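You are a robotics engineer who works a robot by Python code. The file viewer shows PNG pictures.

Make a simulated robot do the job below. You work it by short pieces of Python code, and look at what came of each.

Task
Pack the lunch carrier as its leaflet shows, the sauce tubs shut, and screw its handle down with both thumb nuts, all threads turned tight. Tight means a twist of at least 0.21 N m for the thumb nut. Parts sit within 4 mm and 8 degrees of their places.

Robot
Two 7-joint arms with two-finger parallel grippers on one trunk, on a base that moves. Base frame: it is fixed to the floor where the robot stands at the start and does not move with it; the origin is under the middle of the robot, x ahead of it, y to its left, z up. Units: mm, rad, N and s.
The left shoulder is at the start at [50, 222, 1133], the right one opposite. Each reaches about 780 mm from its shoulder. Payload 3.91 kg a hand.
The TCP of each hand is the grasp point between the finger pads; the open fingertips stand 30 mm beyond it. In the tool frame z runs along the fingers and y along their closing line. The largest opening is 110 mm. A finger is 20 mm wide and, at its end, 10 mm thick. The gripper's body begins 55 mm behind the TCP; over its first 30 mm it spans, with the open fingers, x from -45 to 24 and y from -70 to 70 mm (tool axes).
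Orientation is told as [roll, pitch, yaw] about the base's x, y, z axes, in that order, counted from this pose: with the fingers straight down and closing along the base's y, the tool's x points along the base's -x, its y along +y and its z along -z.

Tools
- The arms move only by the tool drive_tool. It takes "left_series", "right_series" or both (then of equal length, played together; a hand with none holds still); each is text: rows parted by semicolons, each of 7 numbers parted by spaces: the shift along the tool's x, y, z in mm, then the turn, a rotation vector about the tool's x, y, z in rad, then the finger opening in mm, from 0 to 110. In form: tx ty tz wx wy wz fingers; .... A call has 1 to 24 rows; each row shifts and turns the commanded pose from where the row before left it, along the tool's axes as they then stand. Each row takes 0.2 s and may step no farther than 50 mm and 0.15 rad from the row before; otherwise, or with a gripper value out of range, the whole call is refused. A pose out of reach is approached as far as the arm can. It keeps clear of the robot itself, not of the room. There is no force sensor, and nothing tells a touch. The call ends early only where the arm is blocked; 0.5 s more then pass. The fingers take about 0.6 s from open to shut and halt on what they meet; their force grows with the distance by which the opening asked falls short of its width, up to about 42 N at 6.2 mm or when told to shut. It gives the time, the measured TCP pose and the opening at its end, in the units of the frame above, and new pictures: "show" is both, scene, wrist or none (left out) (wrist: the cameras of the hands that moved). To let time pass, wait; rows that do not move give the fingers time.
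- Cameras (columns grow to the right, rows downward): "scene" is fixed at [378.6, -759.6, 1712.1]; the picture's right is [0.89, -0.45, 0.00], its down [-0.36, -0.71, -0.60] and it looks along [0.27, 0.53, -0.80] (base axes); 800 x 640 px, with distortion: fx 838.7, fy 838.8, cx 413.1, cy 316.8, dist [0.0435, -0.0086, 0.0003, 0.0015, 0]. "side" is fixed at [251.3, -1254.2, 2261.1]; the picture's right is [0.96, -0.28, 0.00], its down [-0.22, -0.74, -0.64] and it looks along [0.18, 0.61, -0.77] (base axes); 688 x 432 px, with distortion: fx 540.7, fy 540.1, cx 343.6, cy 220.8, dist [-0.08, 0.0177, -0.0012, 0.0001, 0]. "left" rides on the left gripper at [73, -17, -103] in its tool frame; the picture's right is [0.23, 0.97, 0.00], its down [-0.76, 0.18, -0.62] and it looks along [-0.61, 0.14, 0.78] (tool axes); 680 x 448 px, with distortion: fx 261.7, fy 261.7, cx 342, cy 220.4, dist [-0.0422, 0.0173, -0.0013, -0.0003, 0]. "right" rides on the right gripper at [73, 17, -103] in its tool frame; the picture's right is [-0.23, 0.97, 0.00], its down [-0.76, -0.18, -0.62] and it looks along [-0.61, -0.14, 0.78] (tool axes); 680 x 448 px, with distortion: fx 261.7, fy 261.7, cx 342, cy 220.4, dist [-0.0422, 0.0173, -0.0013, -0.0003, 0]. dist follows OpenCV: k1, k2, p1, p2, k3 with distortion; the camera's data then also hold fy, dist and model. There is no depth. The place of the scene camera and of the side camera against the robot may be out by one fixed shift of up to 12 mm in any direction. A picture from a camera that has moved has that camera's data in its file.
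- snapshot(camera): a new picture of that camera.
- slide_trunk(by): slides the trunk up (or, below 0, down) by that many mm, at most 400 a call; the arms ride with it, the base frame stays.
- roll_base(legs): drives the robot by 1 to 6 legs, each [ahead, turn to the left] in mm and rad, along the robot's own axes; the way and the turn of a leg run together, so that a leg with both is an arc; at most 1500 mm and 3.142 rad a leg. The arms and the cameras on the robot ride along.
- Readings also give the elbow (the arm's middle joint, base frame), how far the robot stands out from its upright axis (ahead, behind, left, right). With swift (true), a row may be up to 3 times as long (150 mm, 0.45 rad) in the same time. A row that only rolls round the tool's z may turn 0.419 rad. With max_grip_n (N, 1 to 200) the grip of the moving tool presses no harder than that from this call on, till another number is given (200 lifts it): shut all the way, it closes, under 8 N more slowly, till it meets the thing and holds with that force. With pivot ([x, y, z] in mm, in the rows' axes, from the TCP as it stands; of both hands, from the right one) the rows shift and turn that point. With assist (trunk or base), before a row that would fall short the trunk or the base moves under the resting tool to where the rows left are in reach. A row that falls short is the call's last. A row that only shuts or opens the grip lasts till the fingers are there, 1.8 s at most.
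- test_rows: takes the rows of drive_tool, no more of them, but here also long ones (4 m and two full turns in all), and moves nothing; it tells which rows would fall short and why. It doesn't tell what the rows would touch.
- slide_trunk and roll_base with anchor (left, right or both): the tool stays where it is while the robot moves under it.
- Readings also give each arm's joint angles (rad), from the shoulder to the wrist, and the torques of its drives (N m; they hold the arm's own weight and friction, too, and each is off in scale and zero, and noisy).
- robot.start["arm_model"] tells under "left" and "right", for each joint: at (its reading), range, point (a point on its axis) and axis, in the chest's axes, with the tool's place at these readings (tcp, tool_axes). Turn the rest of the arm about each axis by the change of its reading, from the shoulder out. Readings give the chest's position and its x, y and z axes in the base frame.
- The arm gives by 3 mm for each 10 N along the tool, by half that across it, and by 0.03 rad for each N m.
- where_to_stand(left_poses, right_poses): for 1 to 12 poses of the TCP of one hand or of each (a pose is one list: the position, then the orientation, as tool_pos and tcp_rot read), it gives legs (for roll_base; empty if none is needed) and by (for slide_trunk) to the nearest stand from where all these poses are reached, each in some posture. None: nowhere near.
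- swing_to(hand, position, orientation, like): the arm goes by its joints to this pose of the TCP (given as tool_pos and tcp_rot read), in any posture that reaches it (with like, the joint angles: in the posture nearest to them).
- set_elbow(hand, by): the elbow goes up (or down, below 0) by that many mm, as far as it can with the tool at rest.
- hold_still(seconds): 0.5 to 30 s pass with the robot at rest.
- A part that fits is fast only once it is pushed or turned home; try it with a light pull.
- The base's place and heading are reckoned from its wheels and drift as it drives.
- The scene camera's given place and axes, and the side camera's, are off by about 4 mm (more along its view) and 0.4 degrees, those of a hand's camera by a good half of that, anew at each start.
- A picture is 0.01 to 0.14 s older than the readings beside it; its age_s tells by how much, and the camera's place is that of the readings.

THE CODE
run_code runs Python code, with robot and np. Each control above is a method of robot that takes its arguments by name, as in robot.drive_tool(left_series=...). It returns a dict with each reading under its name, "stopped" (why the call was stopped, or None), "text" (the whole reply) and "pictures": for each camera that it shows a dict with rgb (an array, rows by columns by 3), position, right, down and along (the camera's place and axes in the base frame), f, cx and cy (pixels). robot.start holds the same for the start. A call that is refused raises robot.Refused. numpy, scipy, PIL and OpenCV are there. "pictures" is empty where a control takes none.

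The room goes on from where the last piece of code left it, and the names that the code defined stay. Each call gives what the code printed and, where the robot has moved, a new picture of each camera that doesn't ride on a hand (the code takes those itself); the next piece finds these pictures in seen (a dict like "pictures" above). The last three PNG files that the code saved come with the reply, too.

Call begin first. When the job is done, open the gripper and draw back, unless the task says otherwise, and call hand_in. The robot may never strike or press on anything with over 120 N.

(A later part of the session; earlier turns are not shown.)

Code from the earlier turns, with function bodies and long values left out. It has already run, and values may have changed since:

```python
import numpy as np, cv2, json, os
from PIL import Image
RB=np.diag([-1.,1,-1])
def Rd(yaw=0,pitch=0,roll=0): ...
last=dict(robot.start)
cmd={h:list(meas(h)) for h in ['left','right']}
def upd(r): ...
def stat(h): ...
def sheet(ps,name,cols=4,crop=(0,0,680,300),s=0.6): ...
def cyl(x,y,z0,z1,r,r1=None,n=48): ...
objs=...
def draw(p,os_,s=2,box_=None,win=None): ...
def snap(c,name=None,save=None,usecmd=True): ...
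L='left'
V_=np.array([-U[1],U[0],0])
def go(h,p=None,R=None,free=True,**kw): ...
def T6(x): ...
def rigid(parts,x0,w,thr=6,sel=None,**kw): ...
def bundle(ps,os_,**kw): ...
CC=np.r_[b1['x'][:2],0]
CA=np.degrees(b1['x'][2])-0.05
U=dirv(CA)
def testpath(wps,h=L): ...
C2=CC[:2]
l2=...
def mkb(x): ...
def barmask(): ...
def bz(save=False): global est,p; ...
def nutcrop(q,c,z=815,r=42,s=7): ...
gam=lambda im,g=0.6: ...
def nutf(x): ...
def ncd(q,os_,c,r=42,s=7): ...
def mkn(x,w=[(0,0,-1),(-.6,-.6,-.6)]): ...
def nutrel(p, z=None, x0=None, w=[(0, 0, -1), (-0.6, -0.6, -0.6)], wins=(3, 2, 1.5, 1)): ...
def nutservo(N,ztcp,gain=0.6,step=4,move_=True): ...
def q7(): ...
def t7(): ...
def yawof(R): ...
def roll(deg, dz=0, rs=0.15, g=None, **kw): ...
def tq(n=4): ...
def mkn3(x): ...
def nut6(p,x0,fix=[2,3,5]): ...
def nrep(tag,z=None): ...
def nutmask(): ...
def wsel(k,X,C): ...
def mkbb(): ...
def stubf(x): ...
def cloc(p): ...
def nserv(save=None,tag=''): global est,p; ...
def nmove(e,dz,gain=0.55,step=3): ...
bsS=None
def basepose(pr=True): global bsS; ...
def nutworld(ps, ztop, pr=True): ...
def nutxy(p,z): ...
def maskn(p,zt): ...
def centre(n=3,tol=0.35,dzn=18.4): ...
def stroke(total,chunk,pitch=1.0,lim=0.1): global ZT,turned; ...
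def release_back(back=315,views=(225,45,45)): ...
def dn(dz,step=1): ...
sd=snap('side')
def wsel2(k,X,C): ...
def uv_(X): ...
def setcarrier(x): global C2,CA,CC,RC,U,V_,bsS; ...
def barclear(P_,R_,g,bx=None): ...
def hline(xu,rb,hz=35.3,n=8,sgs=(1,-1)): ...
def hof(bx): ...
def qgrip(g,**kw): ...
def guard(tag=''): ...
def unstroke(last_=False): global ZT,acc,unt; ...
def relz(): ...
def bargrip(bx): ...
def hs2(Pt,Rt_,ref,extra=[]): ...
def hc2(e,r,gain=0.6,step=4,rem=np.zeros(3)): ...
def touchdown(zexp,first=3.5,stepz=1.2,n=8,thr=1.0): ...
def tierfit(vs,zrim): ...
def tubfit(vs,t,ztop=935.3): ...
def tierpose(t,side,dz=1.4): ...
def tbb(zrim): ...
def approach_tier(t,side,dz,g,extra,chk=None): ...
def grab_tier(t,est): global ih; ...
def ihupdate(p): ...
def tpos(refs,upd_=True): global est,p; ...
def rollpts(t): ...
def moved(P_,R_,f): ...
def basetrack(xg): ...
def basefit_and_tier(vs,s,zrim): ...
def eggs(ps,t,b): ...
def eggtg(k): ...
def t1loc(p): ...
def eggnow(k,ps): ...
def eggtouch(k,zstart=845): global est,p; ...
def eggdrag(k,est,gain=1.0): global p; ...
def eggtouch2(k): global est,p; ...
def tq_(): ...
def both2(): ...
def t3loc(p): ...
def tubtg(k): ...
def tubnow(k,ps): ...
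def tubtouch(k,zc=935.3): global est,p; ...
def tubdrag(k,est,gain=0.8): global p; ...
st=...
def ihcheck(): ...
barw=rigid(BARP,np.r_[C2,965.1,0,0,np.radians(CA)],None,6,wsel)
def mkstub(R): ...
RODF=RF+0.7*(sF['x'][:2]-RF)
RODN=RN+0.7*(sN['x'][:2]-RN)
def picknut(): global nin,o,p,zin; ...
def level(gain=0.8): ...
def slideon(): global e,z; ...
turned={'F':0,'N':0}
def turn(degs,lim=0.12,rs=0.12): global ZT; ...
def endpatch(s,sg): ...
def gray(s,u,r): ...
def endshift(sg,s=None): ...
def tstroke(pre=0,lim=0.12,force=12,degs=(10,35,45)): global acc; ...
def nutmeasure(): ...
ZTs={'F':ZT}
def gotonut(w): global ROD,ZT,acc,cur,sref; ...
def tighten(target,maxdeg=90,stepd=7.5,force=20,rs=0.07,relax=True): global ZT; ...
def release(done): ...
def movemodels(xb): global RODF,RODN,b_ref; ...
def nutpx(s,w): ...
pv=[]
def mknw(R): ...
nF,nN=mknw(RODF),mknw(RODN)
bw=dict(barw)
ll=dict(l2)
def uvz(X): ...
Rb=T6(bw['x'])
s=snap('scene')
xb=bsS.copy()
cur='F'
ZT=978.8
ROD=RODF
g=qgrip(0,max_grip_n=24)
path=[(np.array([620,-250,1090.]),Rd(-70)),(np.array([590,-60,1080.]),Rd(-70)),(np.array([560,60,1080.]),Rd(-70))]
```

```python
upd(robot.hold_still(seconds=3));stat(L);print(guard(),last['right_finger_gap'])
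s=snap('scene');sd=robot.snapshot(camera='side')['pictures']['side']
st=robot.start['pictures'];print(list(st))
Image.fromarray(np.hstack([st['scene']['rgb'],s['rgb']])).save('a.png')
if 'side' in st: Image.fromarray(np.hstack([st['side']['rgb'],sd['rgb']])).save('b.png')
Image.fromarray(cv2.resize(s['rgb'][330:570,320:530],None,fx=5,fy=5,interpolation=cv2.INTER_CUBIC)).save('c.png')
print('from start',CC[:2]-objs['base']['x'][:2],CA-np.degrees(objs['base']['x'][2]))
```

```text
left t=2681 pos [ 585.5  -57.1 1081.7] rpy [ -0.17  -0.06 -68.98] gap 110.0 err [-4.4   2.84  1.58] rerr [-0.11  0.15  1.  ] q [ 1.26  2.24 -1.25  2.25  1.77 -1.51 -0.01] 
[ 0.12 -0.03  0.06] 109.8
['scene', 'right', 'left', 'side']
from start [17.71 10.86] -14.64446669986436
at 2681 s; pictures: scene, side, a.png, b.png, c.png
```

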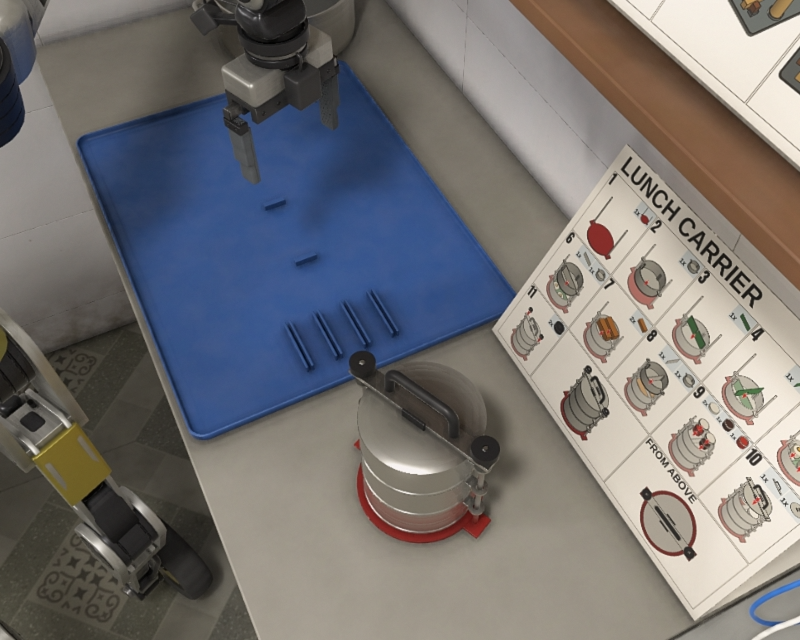

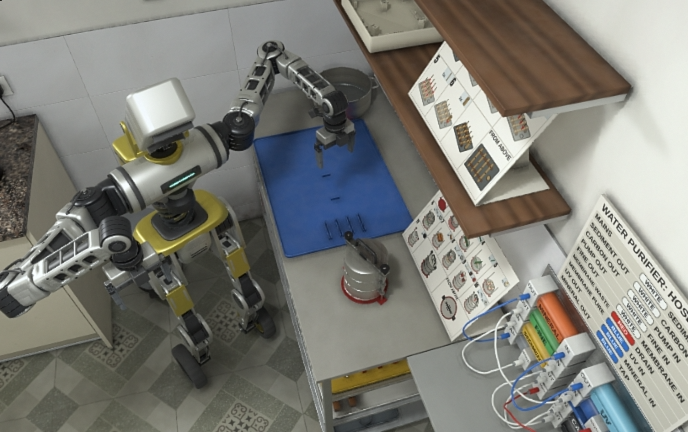

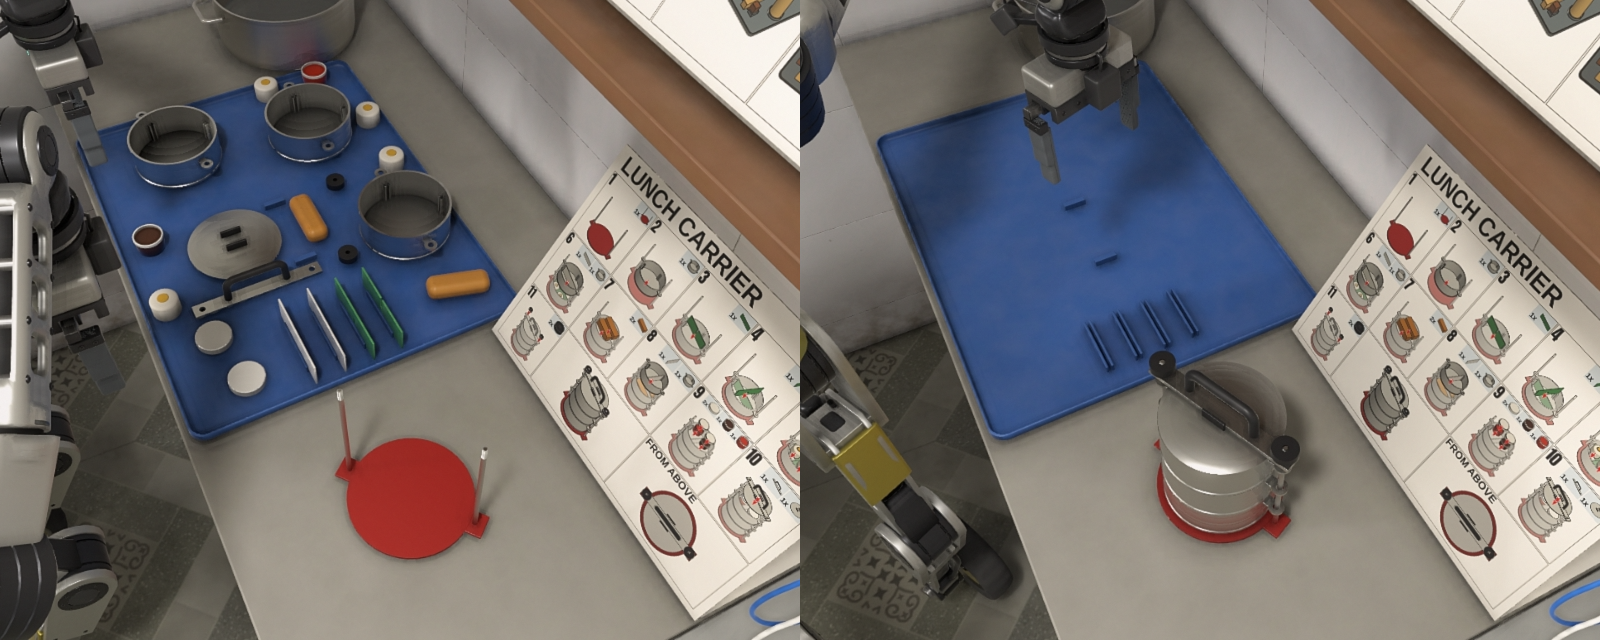

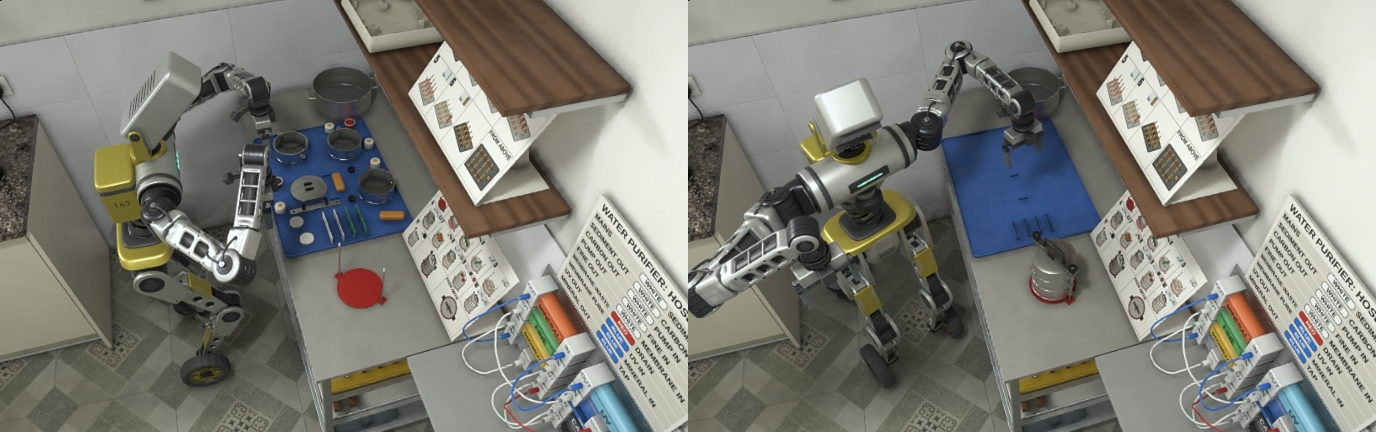

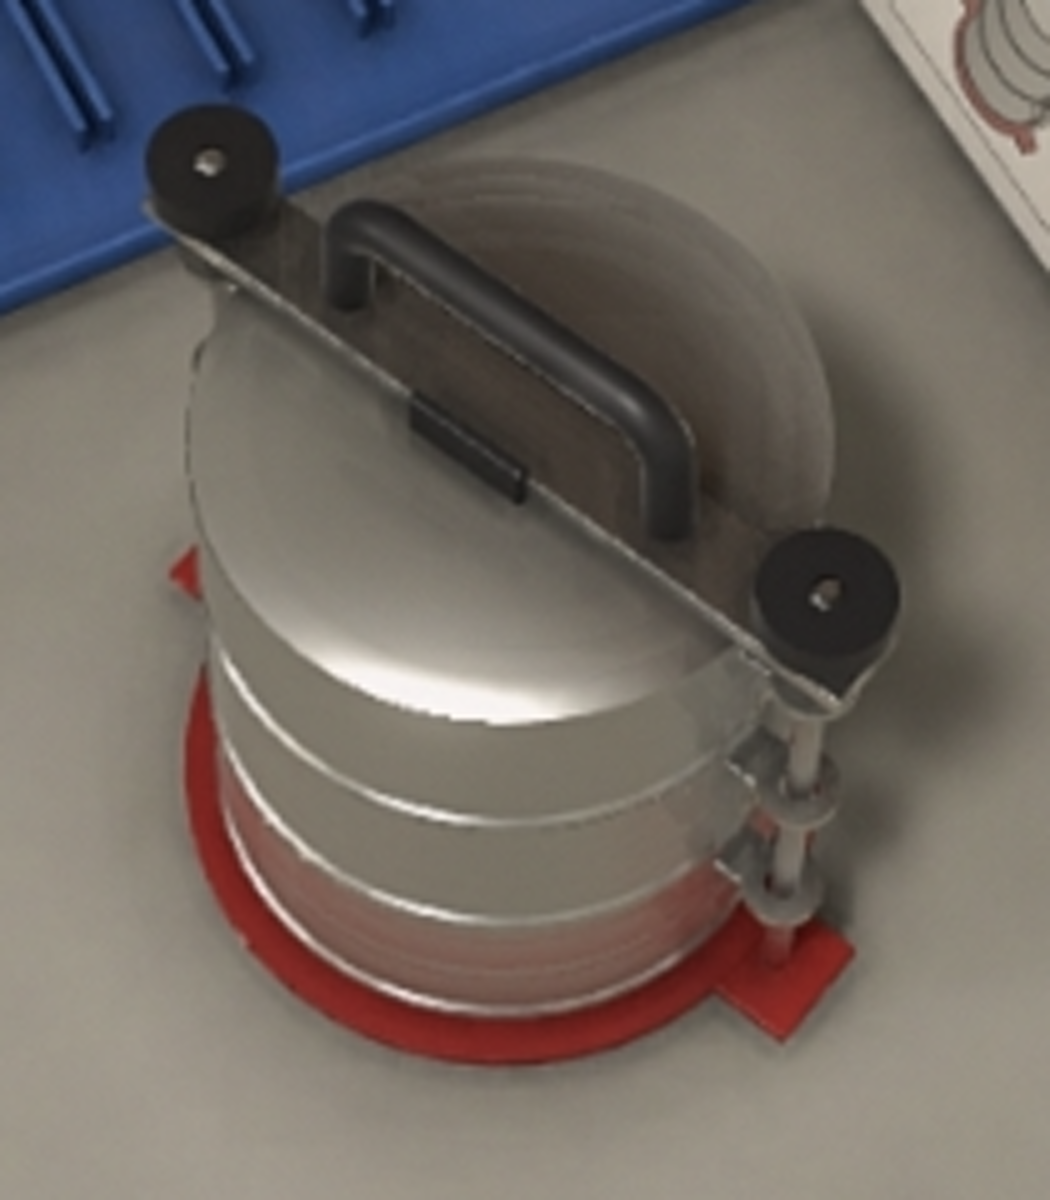

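Request:
hand_in()

```text
Handed in.
```

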